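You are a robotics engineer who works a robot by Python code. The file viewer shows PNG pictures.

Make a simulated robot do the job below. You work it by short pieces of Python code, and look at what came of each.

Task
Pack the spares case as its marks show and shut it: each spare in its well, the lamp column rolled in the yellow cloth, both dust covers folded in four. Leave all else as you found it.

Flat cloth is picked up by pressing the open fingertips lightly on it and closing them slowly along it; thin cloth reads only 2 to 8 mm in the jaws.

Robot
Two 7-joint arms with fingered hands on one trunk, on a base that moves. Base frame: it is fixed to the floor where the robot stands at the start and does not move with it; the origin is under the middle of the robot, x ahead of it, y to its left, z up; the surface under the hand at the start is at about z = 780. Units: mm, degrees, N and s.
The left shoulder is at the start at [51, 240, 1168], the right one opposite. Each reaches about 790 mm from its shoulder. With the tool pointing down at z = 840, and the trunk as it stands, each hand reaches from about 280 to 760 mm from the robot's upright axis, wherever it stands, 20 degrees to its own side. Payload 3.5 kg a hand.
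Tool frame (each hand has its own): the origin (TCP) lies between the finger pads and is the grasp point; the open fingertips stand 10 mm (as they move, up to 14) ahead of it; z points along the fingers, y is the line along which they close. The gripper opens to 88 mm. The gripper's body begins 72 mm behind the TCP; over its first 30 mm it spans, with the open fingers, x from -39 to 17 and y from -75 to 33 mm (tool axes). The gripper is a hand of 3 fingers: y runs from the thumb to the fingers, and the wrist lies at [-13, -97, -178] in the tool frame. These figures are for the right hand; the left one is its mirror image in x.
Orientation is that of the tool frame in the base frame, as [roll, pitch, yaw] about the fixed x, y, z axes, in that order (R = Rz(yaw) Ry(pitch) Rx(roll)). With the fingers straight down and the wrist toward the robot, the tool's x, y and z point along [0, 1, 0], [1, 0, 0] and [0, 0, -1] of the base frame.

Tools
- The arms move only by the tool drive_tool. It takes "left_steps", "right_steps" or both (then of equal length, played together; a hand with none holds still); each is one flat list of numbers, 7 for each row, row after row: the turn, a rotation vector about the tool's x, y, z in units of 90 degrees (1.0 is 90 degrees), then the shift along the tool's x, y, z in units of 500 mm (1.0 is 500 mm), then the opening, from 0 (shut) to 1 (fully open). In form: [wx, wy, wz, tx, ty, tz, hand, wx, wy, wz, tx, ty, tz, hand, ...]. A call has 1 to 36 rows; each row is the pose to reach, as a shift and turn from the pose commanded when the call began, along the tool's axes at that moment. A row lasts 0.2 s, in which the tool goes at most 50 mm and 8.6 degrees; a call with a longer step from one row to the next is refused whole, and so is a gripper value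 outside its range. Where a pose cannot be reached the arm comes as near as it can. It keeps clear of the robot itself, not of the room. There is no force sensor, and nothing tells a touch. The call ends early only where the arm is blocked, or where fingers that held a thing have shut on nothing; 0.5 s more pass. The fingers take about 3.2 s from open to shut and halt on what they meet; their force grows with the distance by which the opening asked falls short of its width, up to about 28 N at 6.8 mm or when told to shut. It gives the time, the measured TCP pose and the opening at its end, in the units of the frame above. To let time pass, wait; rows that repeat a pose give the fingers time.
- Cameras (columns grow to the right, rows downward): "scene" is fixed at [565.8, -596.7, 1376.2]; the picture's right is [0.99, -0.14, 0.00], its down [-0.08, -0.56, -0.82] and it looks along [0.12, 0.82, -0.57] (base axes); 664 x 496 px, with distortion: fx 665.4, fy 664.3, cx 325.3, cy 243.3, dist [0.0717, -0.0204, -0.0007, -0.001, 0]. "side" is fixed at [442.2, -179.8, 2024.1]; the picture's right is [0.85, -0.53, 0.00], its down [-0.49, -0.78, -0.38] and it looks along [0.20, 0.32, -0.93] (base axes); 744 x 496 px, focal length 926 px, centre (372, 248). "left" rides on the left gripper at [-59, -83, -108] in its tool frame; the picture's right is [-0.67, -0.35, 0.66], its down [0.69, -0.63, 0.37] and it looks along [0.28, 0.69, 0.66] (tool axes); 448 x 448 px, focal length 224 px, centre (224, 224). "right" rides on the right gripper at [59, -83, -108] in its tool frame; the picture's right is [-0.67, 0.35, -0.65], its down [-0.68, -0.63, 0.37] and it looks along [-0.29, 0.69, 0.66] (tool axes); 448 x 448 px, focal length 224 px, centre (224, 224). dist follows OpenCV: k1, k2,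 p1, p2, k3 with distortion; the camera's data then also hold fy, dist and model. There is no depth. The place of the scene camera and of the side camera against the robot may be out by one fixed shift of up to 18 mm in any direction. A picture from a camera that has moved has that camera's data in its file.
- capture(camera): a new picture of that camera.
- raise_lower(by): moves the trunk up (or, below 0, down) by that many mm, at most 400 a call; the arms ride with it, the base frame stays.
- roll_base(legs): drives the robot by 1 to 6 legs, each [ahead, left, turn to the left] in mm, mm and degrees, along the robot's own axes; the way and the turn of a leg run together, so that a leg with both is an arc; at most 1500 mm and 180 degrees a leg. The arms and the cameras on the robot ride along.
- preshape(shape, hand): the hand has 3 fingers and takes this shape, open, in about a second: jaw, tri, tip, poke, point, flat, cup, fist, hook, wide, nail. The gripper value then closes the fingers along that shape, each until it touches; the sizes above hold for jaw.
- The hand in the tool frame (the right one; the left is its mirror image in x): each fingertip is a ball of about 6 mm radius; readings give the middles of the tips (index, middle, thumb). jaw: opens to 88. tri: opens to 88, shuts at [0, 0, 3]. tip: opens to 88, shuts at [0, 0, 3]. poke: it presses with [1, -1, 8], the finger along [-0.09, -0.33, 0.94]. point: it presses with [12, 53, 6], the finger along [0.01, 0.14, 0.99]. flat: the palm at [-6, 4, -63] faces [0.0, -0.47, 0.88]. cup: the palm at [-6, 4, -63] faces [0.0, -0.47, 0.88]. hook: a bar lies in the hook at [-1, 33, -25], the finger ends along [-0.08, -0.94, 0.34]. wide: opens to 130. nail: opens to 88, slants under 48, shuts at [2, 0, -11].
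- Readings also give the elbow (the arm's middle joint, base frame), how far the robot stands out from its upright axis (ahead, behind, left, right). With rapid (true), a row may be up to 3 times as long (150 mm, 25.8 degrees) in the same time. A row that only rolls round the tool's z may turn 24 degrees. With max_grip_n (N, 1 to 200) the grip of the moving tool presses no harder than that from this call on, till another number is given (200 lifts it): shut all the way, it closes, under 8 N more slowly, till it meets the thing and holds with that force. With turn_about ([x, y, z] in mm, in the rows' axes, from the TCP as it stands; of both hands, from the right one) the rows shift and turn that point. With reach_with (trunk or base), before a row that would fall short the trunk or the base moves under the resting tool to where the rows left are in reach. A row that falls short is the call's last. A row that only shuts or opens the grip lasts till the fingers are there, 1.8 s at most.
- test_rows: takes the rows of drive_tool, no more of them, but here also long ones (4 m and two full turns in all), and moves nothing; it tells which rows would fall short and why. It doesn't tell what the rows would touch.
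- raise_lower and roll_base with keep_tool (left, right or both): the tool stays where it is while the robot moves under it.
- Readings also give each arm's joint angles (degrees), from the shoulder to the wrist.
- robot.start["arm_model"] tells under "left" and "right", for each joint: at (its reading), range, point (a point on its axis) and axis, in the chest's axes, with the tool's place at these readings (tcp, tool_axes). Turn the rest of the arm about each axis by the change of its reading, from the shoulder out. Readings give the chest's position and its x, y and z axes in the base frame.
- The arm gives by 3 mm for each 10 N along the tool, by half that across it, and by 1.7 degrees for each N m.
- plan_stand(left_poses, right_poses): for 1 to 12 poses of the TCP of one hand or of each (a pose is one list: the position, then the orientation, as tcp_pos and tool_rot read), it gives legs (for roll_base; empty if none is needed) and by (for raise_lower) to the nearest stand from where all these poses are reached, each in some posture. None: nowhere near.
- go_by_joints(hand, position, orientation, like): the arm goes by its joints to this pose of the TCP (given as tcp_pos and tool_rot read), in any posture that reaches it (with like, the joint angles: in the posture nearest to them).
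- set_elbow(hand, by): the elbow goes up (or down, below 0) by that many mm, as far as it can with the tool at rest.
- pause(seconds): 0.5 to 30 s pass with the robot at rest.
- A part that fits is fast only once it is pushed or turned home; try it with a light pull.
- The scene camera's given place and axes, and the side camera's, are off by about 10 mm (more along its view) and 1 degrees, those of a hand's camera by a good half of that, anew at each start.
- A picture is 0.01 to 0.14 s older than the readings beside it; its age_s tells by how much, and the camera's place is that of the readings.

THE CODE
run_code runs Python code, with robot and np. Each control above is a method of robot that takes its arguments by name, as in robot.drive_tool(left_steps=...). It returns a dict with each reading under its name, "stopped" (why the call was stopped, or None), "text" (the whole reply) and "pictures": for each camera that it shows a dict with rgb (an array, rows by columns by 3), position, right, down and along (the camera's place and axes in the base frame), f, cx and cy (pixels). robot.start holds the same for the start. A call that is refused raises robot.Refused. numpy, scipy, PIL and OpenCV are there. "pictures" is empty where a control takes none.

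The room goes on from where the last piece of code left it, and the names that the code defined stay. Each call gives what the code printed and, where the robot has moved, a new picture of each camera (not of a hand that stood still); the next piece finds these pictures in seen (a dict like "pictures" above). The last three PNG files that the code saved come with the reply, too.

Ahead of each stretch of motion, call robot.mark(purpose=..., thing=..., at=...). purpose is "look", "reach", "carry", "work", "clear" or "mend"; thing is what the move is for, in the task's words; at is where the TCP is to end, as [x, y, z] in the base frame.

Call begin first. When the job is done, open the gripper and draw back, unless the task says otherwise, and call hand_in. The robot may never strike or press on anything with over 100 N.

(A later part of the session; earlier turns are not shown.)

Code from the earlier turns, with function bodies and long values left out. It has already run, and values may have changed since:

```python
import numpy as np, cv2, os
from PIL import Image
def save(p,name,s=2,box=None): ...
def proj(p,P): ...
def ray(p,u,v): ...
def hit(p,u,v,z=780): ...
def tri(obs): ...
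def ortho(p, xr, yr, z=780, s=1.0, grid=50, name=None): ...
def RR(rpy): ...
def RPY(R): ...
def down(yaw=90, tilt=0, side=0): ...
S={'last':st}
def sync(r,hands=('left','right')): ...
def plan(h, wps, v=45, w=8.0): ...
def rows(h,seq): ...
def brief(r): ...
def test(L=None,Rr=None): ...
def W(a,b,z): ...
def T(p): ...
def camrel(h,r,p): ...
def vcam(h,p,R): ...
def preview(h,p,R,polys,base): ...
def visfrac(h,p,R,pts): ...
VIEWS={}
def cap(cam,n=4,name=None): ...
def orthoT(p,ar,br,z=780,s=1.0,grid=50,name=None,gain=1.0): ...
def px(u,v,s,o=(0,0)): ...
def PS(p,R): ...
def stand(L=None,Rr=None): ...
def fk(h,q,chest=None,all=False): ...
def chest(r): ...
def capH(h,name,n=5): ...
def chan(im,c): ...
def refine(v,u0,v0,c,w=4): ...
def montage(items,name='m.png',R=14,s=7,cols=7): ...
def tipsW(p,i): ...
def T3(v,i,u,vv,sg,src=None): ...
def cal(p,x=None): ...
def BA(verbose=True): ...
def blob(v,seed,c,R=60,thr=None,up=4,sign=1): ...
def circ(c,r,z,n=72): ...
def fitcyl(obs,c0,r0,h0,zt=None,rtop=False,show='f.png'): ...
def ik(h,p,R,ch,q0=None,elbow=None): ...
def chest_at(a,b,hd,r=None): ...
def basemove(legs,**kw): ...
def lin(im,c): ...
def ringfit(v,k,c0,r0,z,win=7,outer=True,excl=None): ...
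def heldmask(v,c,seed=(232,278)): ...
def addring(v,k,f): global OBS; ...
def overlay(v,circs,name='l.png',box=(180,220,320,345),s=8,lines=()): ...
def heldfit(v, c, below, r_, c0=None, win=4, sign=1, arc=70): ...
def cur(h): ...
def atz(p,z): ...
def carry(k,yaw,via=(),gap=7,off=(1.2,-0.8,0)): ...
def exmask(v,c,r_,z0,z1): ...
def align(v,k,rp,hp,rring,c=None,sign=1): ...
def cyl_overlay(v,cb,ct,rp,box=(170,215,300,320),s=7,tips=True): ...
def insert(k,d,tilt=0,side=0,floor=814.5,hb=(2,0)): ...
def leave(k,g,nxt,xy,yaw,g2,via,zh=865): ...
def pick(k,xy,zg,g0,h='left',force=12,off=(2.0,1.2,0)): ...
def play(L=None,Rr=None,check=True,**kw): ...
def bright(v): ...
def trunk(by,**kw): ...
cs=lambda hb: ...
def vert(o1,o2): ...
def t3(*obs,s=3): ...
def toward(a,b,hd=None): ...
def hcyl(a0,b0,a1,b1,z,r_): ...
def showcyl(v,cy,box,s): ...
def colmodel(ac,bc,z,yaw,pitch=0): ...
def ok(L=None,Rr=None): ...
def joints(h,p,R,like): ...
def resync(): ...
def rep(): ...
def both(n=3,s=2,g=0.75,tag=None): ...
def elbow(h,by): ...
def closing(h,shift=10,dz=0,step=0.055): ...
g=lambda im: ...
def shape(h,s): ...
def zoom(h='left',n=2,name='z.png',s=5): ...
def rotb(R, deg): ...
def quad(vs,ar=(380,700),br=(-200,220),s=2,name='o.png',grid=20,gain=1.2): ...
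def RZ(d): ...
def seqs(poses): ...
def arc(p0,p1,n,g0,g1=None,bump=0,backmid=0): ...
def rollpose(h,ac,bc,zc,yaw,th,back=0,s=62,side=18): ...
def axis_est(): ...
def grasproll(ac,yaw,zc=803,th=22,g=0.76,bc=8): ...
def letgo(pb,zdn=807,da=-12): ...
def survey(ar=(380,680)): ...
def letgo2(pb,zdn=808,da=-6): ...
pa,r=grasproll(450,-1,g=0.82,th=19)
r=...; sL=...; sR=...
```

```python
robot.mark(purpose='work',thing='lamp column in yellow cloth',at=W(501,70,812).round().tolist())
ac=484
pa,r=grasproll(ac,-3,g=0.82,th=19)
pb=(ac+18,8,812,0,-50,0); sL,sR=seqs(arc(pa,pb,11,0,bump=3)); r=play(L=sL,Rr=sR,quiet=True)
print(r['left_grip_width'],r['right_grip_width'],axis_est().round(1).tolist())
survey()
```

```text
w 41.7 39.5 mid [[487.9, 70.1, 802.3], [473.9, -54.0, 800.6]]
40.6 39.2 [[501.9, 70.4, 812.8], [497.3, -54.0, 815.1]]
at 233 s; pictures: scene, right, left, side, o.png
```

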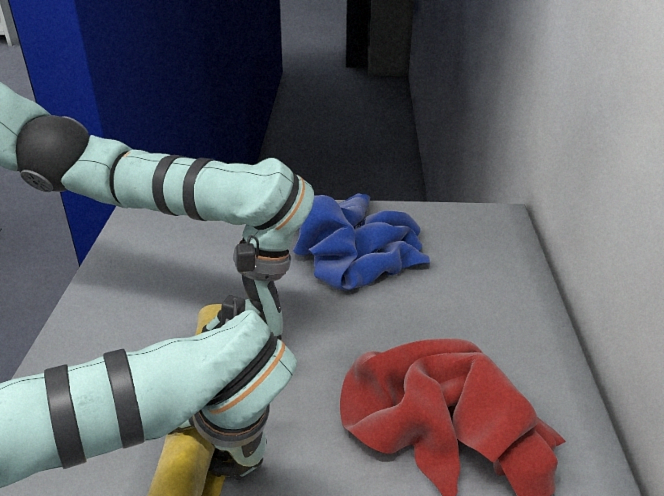

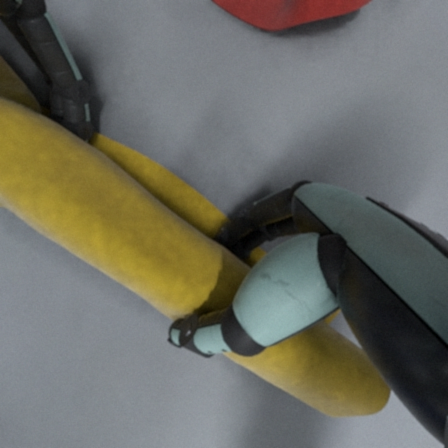

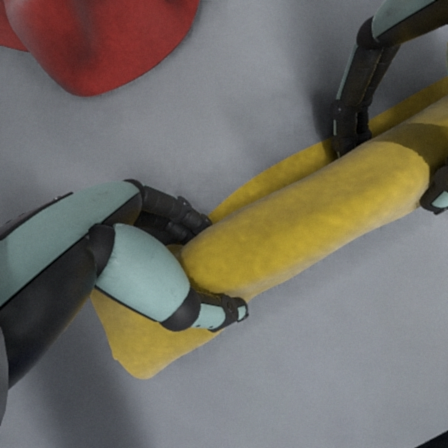

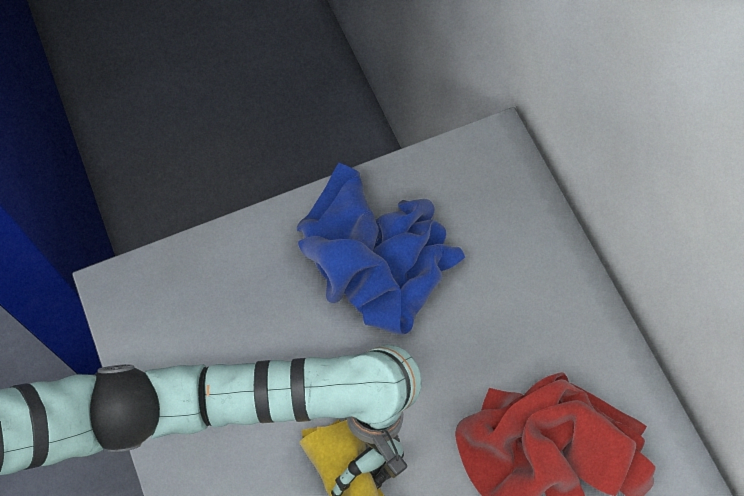

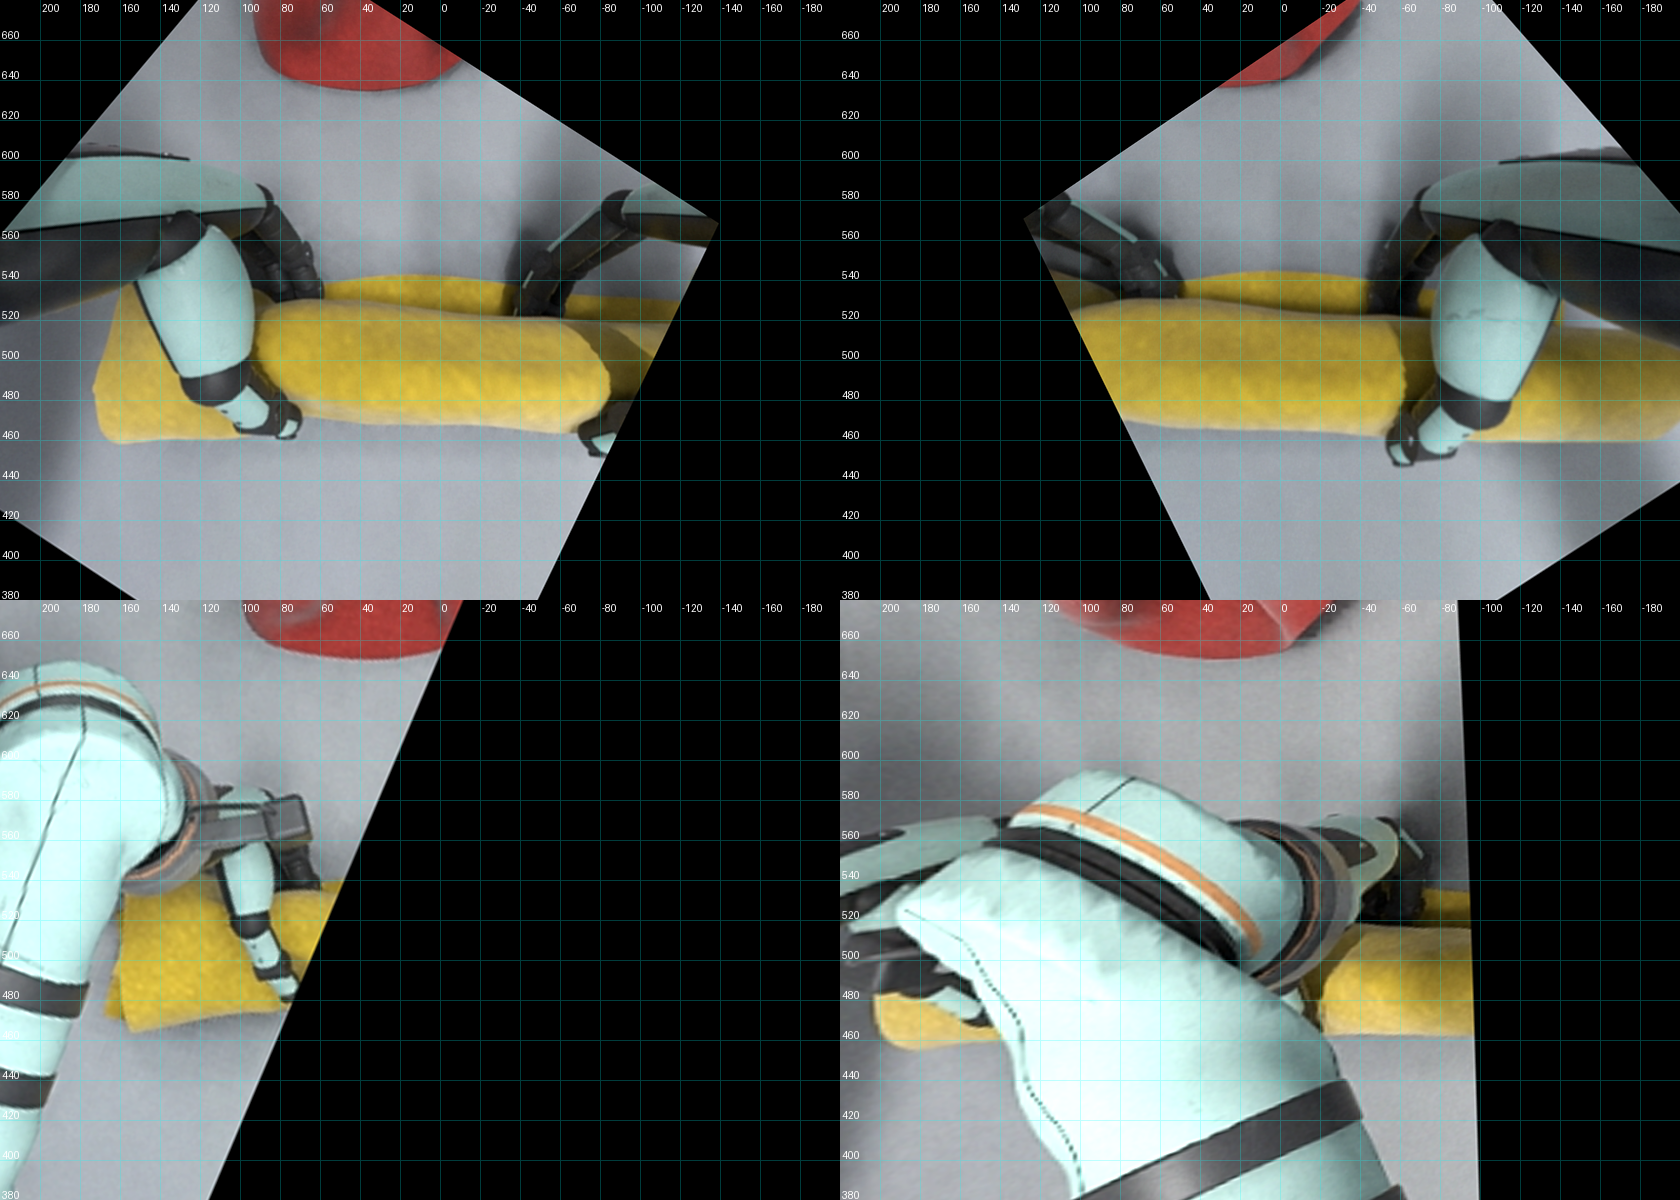

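```python
r=letgo2(pb,810,-4); survey()
```

```text
at 241 s; pictures: scene, right, left, side, o.png
```

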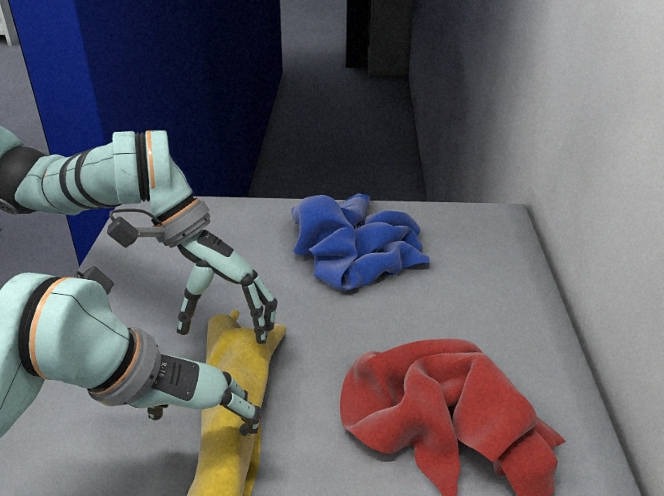

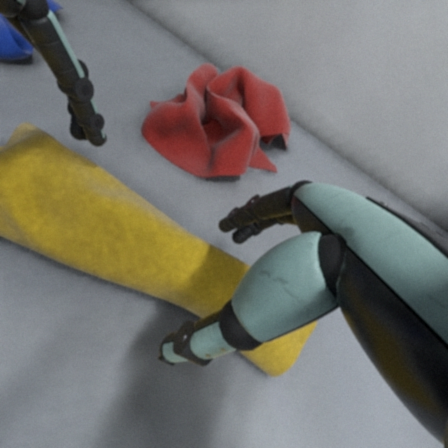

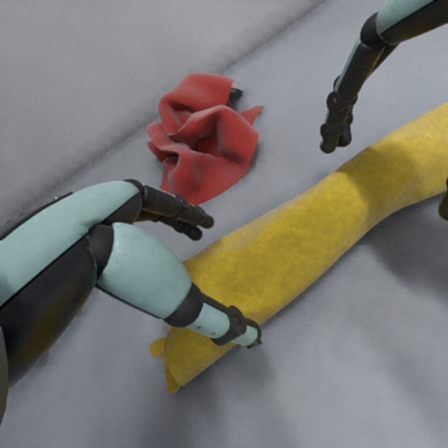

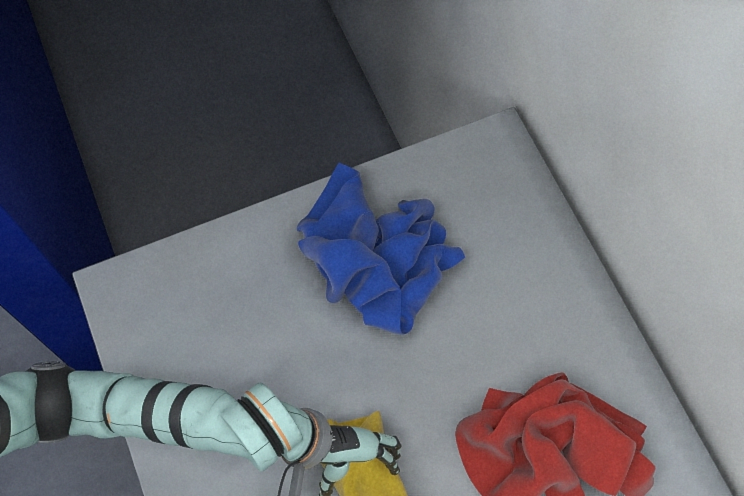

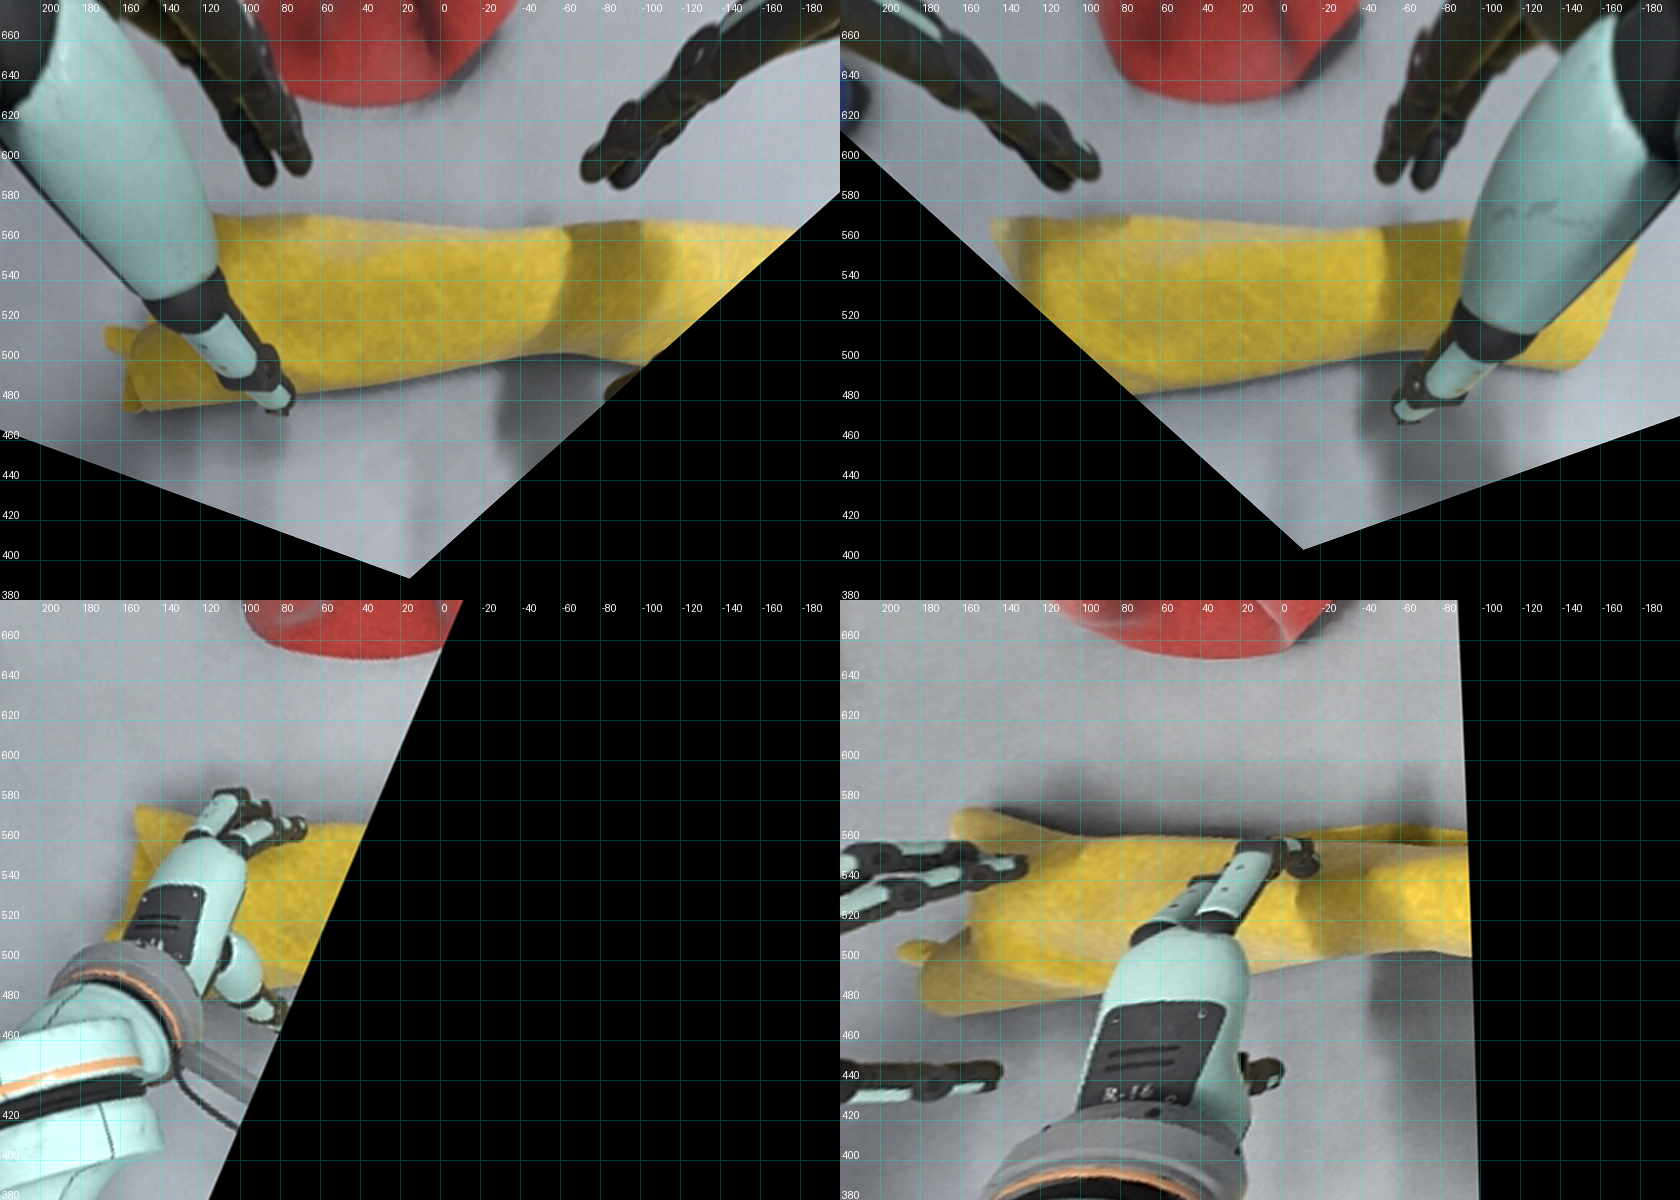

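```python
cap('scene',5,'sc9');save(VIEWS['sc9'],'sc.png',5,(160,290,330,496)); both(3)
```

```text
views 124
at 241 s; pictures: sc.png, lr.png
```

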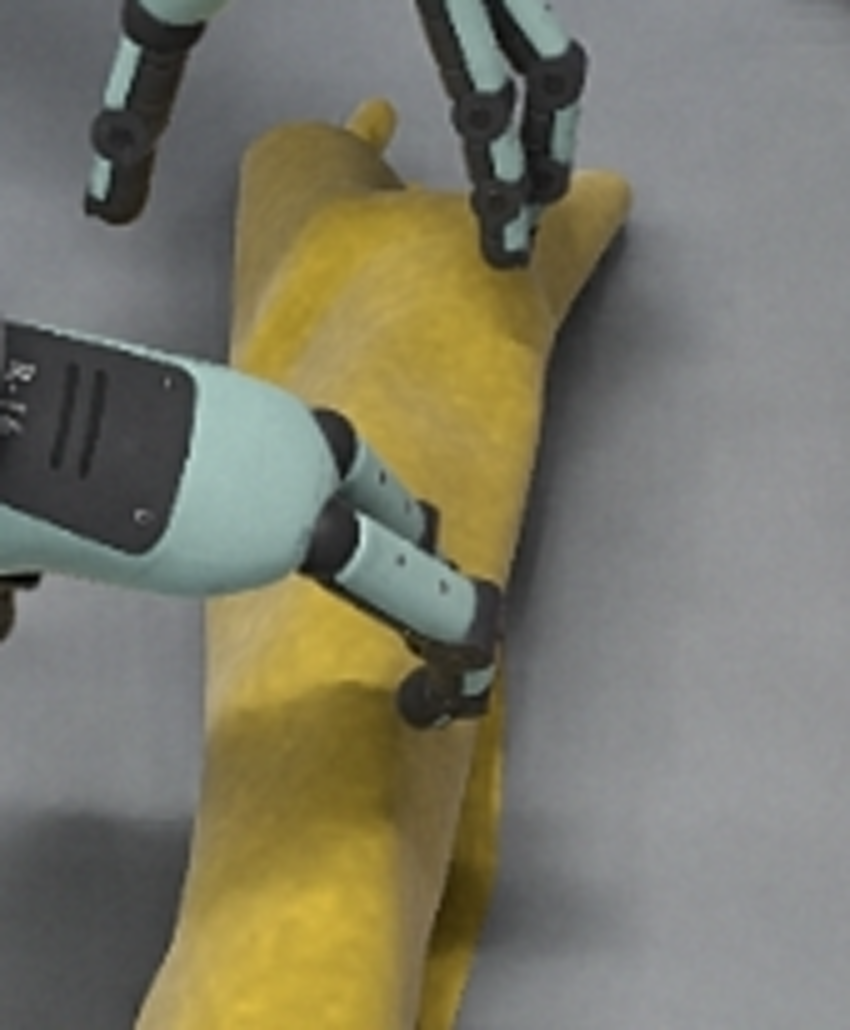

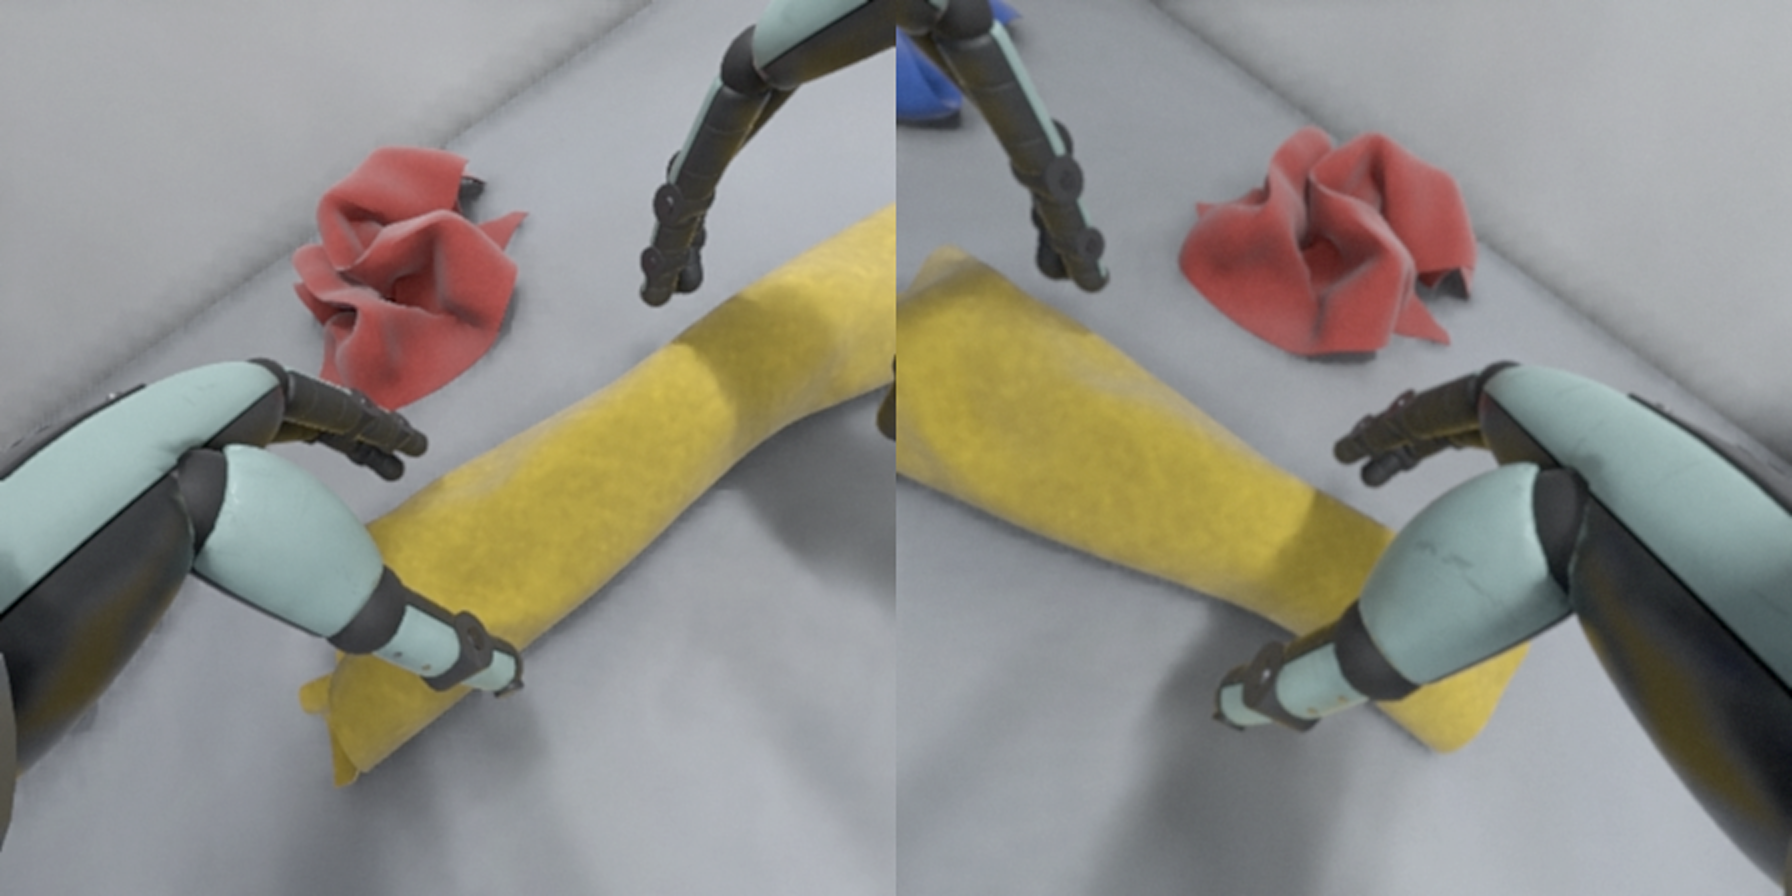

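```python
robot.mark(purpose='work',thing='lamp column in yellow cloth',at=W(535,70,812).round().tolist())
ac=532
pa=(ac,8,803,2.5,17,0)
resync();sL,sR=seqs([(ac,8,803,2.5,8,22,1.0,14),(*pa,0.97,8)])
sR=[(p,R,min(g_,0.88)) for p,R,g_ in sR]
play(L=sL,Rr=sR,quiet=True)
r=play(L=plan('left',[(None,None,0)]),Rr=plan('right',[(None,None,0)]),max_grip_n=14,quiet=True)
print('w',r['left_grip_width'],r['right_grip_width'],'mid',axis_est().round(1).tolist())
if min(r['left_grip_width'],r['right_grip_width'])<30:
    r=play(L=plan('left',[(None,None,0)]),Rr=plan('right',[(None,None,0)]),quiet=True) if max(r['left_grip_width'],r['right_grip_width'])>60 else r
survey((420,720))
```

```text
w 41.7 39.5 mid [[527.6, 69.1, 801.9], [530.3, -53.3, 801.1]]
at 247 s; pictures: scene, right, left, side, o.png
```

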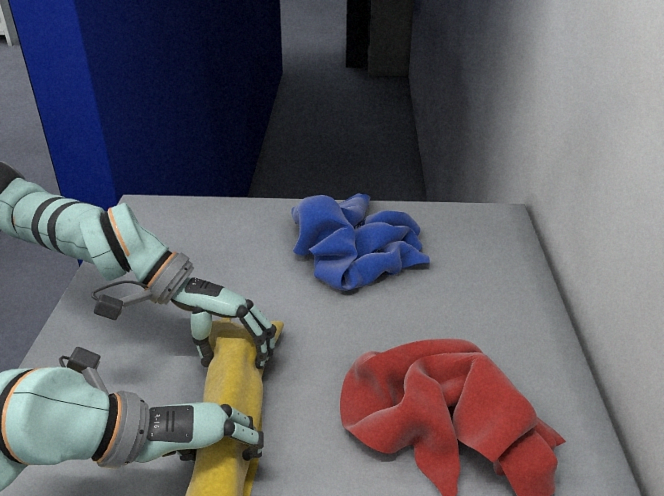

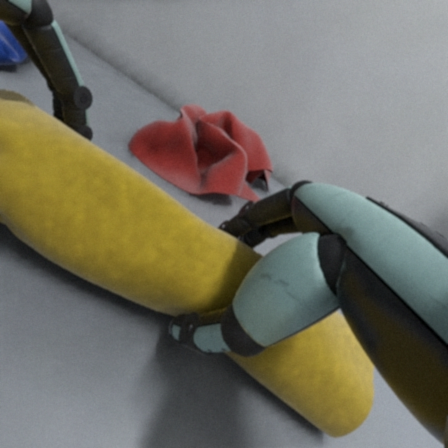

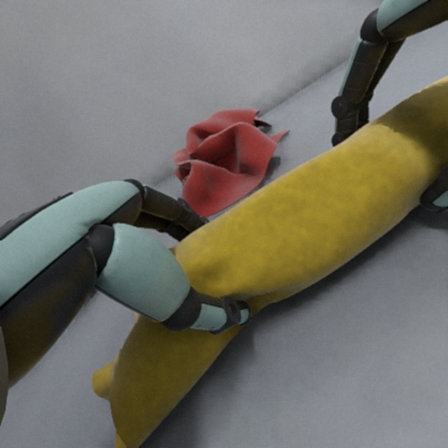

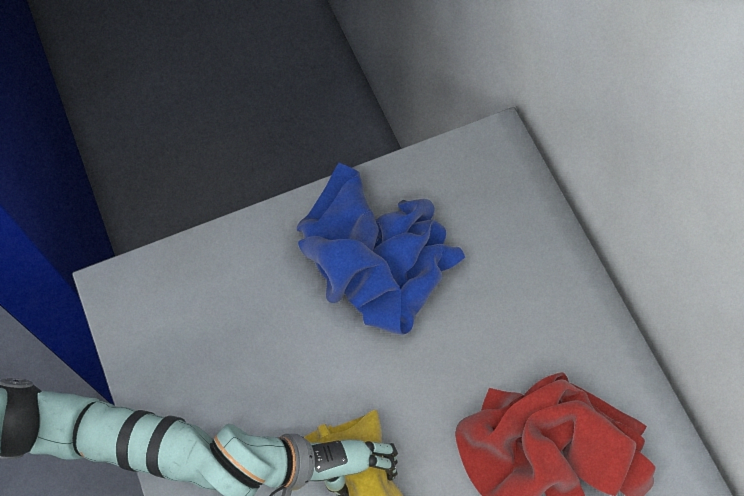

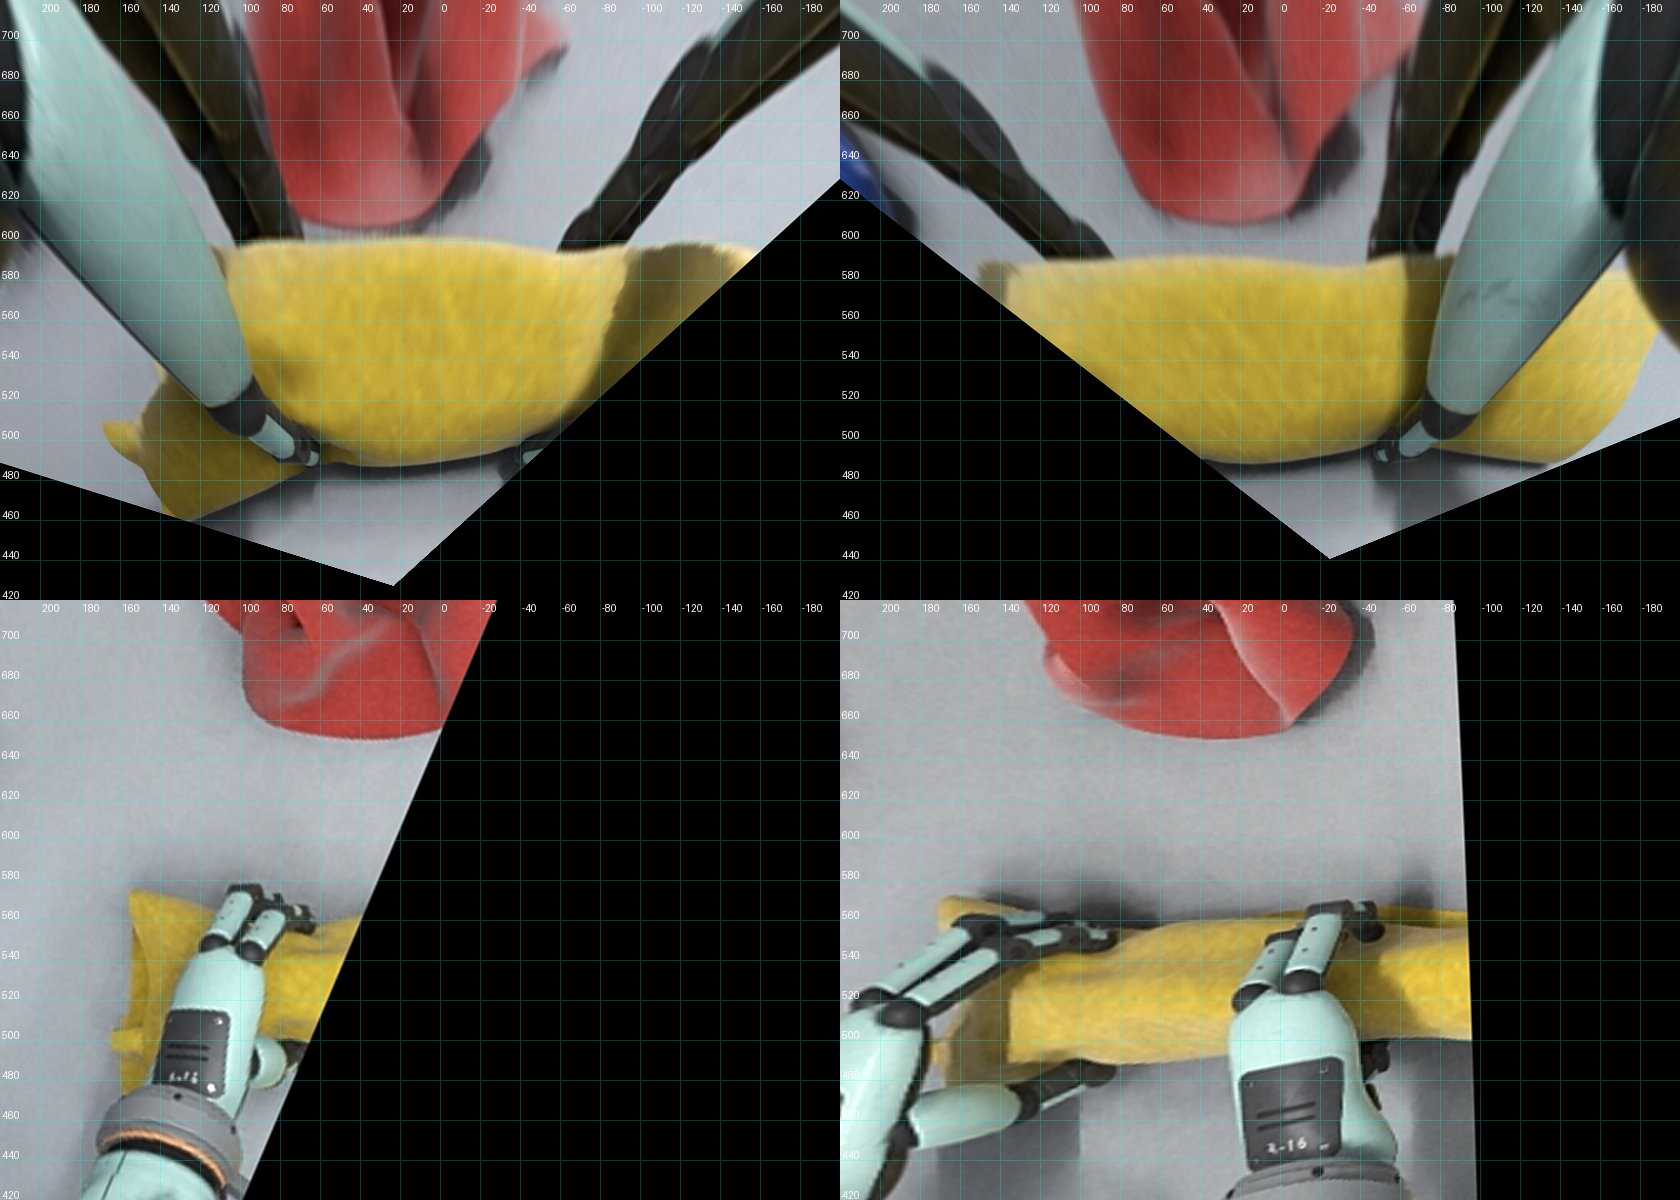

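```python
pb=(530,8,812,0,-50,0); sL,sR=seqs(arc(pa,pb,11,0,bump=3)); r=play(L=sL,Rr=sR,quiet=True)
print(r['left_grip_width'],r['right_grip_width'],axis_est().round(1).tolist())
both(2)
r=letgo2(pb,810,-4); survey((420,720))
```

```text
OFF left [ 2.5 -0.6 -0.7] 0.3
OFF right [1.5 0.7 0.2] 1.9
39.2 38.4 [[530.0, 69.3, 812.4], [527.7, -52.8, 815.2]]
views 126
OFF left [ 2.6 -1.1  0.5] 0.4
OFF right [ 0.7  0.1 -0.4] 2.3
OFF right [-2.8 -0.1  1.4] 2.3
at 256 s; pictures: scene, right, left, side, lr.png, o.png
```

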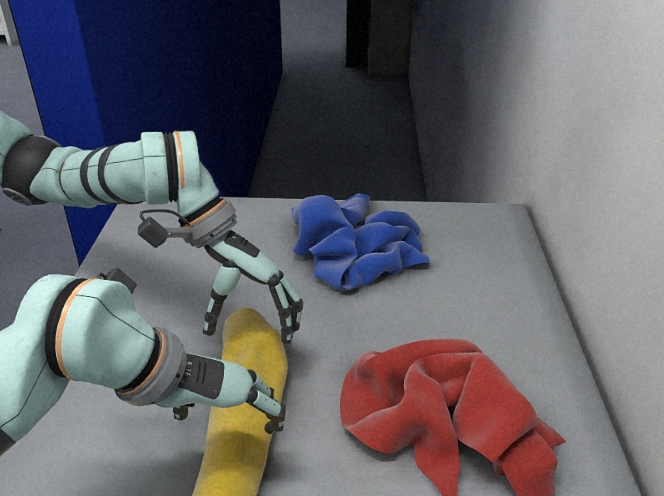

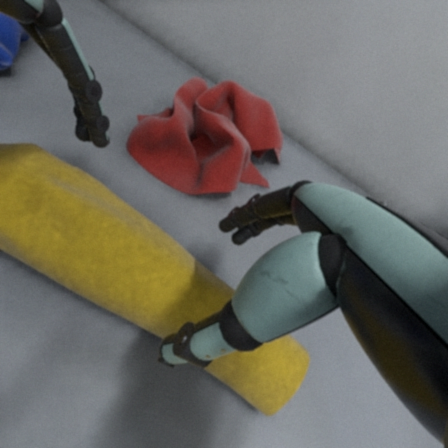

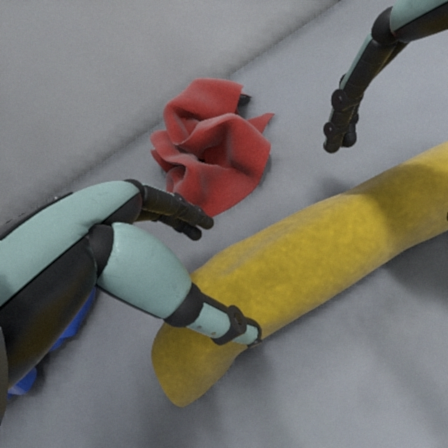

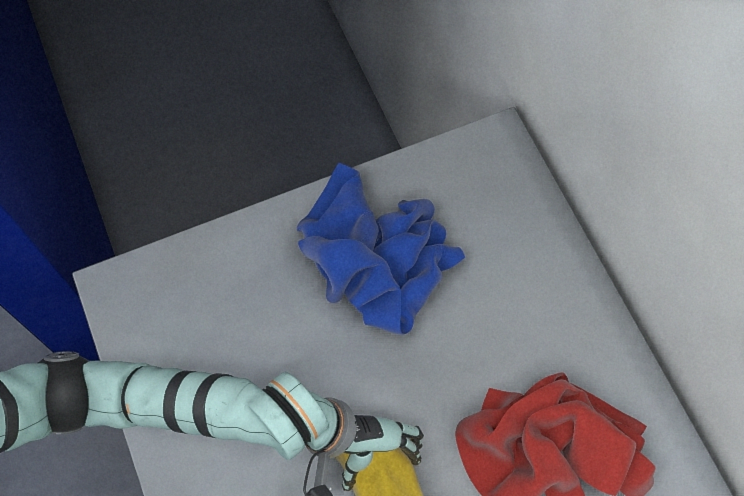

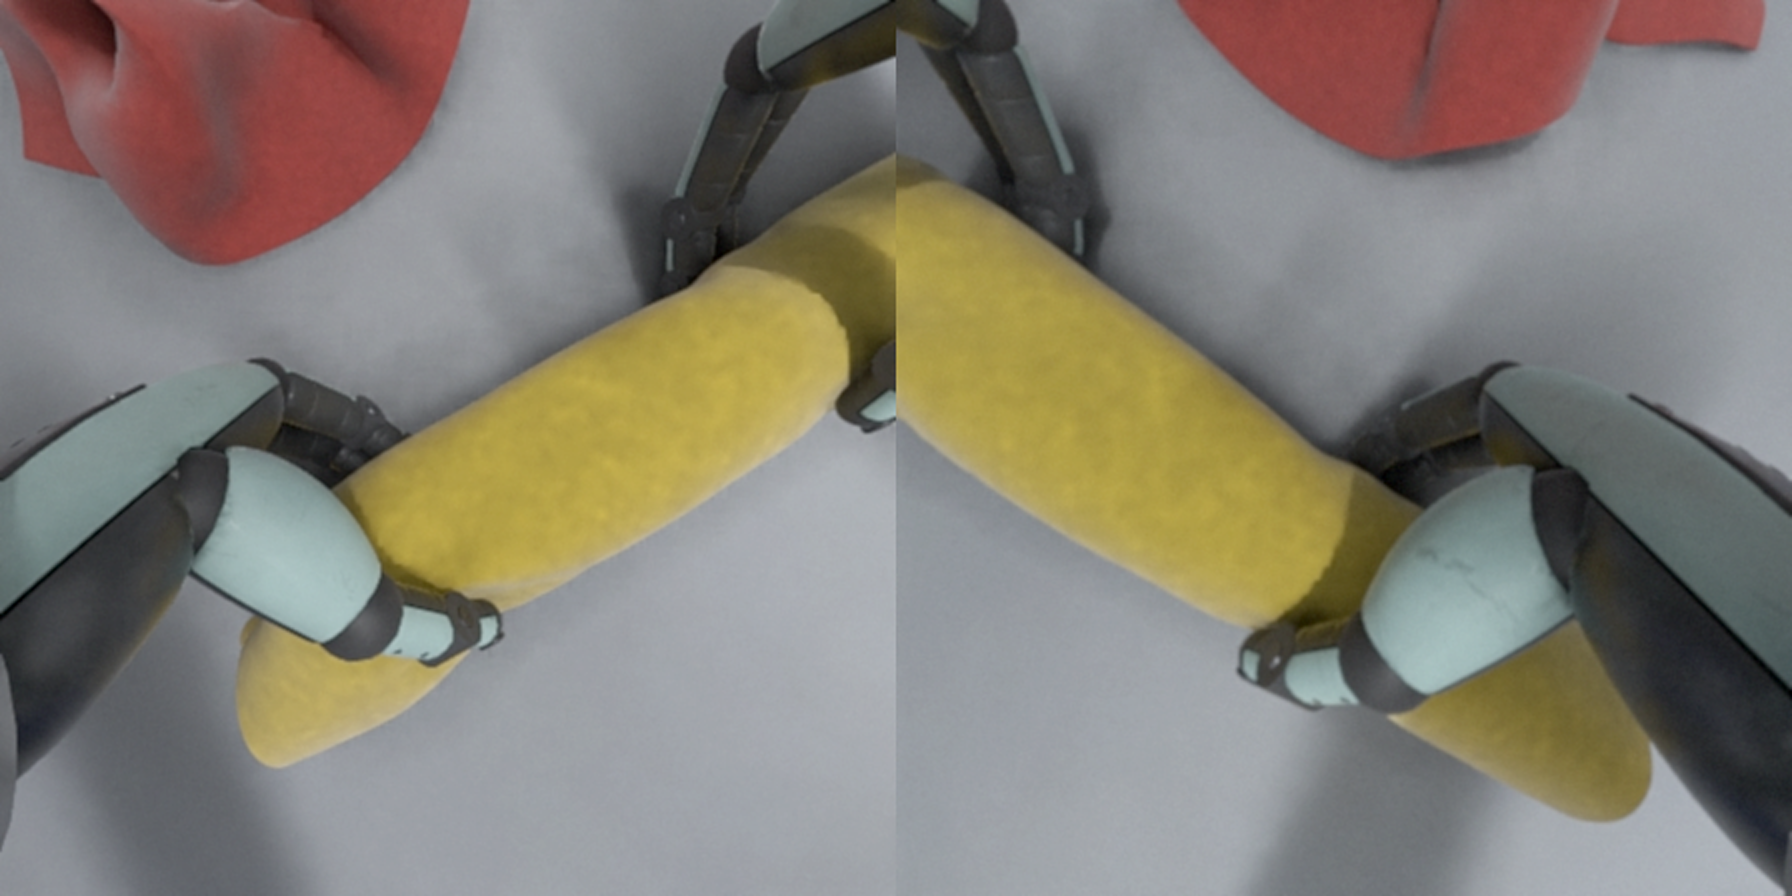

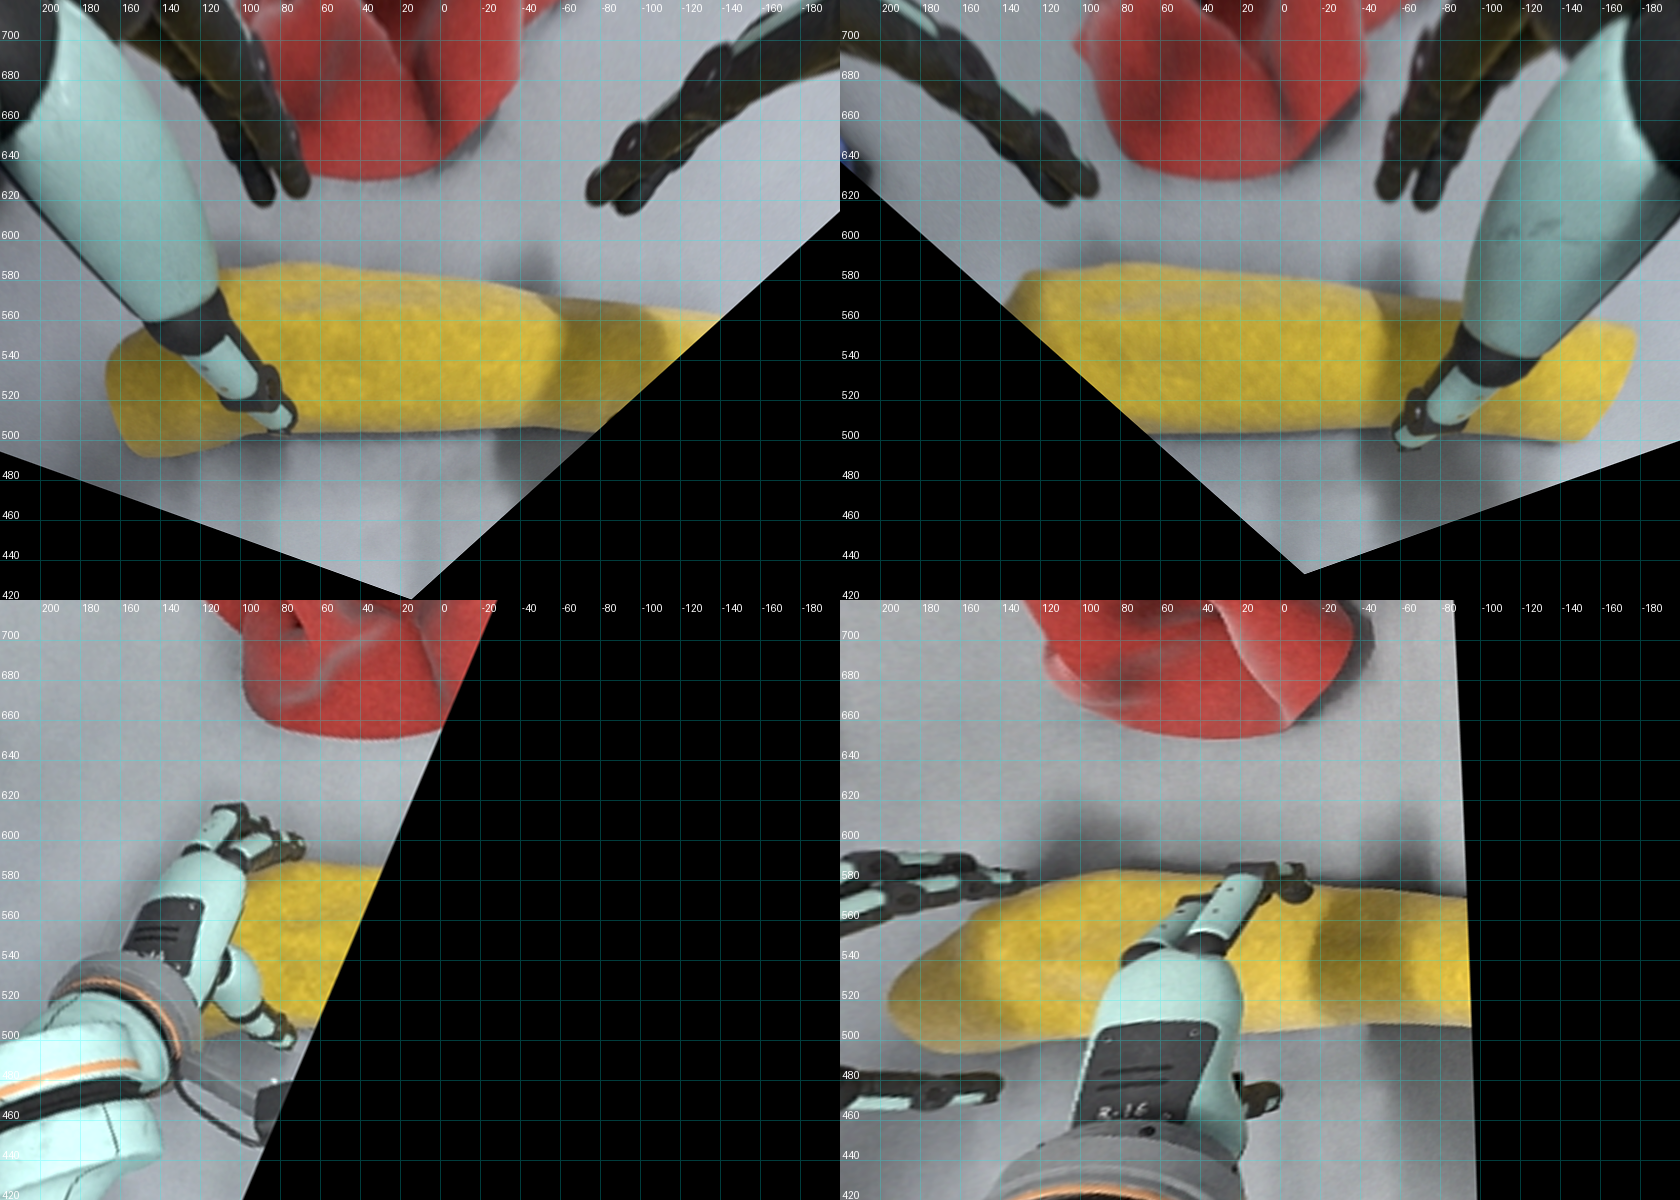

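```python
def sees(p,P):
    d=P-np.array(p['position']);z=d@np.array(p['along'])
    if z<30: return False
    uv=proj(p,P);H,Wd=p['rgb'].shape[:2]
    return 0<=uv[0]<Wd and 0<=uv[1]<H
print(len(VIEWS))
for P in ((100,-1100,800),(100,-950,100),(-100,-900,100),(300,-1200,900),(0,-1200,1000),(700,-700,1300)):
    print(P,[k for k,v in VIEWS.items() if sees(v,W(*P))])
r=S['last'];print(r['text'])
```

```text
118
(100, -1100, 800) ['r2', 'r1', 'r4', 'r5']
(100, -950, 100) ['r2', 'r1', 'r5', 'l101', 'l102', 'l103', 'l104', 'l105', 'l106', 'l107', 'l108', 'r112', 'r114', 'r116', 'r118', 'r122', 'r126']
(-100, -900, 100) ['r1', 'l106', 'l107', 'r112', 'r114', 'r116', 'r118', 'r122', 'r126']
(300, -1200, 900) ['r2', 'r1', 'r4', 'r5']
(0, -1200, 1000) ['r1', 'r4', 'r5']
(700, -700, 1300) ['r1']
t: 256.0
left_tcp_pos: [547.2, -21.0, 857.2]
left_tool_rot: [-174.6, 18.0, 82.5]
left_grip_width: 75.6
left_shape: jaw
left_fingertips: [[-5.4, 43.0, 4.0], [9.7, 44.0, 3.7], [0.4, -44.0, 2.4]]
left_joint angles: [39.8, 19.4, -22.1, 92.1, 53.1, -92.5, 70.4]
left_elbow: [274.0, 244.0, 944.0]
right_tcp_pos: [523.7, -142.6, 858.2]
right_tool_rot: [-177.1, -17.9, 79.8]
right_grip_width: 74.5
right_shape: jaw
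right_fingertips: [[5.1, 42.6, 3.2], [-9.6, 43.9, 3.4], [-0.4, -45.8, 2.3]]
right_joint angles: [46.5, 21.7, -35.9, 90.3, 51.2, -86.0, 80.0]
right_elbow: [194.0, -355.0, 967.0]
left joints allow a turn about the tool's z of: [110.0, -110.0]
right joints allow a turn about the tool's z of: [100.0, -110.0]
trunk travel left (down, up): [-248.0, 207.0]
robot x, y, heading: [-23.6, -13.7, -9.9]
stands out: [630.0, 260.0, 370.0, 380.0]
chest position: [-14.1, -12.7, 1171.8]
chest axes: [[0.978, -0.1732, -0.1164], [0.1743, 0.9847, -0.0001], [0.1146, -0.0202, 0.9932]]
at 256 s; pictures: none, as the robot has not moved
```

```python
def dots(v,Ps,s=2):
    p=cal(v) if isinstance(v,str) else v
    im=cv2.resize(g(p['rgb']),None,fx=s,fy=s,interpolation=cv2.INTER_CUBIC).copy()
    for P in Ps:
        if sees(p,W(*P)):
            u=proj(p,W(*P))*s;cv2.circle(im,(int(u[0]),int(u[1])),3,(255,0,255),-1);cv2.putText(im,str(P),(int(u[0])+3,int(u[1])),0,0.4,(255,255,0),1)
    return im
Ps=[(254,-1000,779),(254,-1200,779),(0,-900,0),(0,-1200,0),(254,-1000,0),(-250,-900,0),(690,-957,886),(690,-420,886),(690,-420,1300),(690,-957,1300)]
Image.fromarray(np.vstack([np.hstack([dots('r1',Ps),dots('r2',Ps)]),np.hstack([dots('r5',Ps),dots('r126',Ps)])])).save('o.png')
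```

```text
at 256 s; pictures: o.png
```

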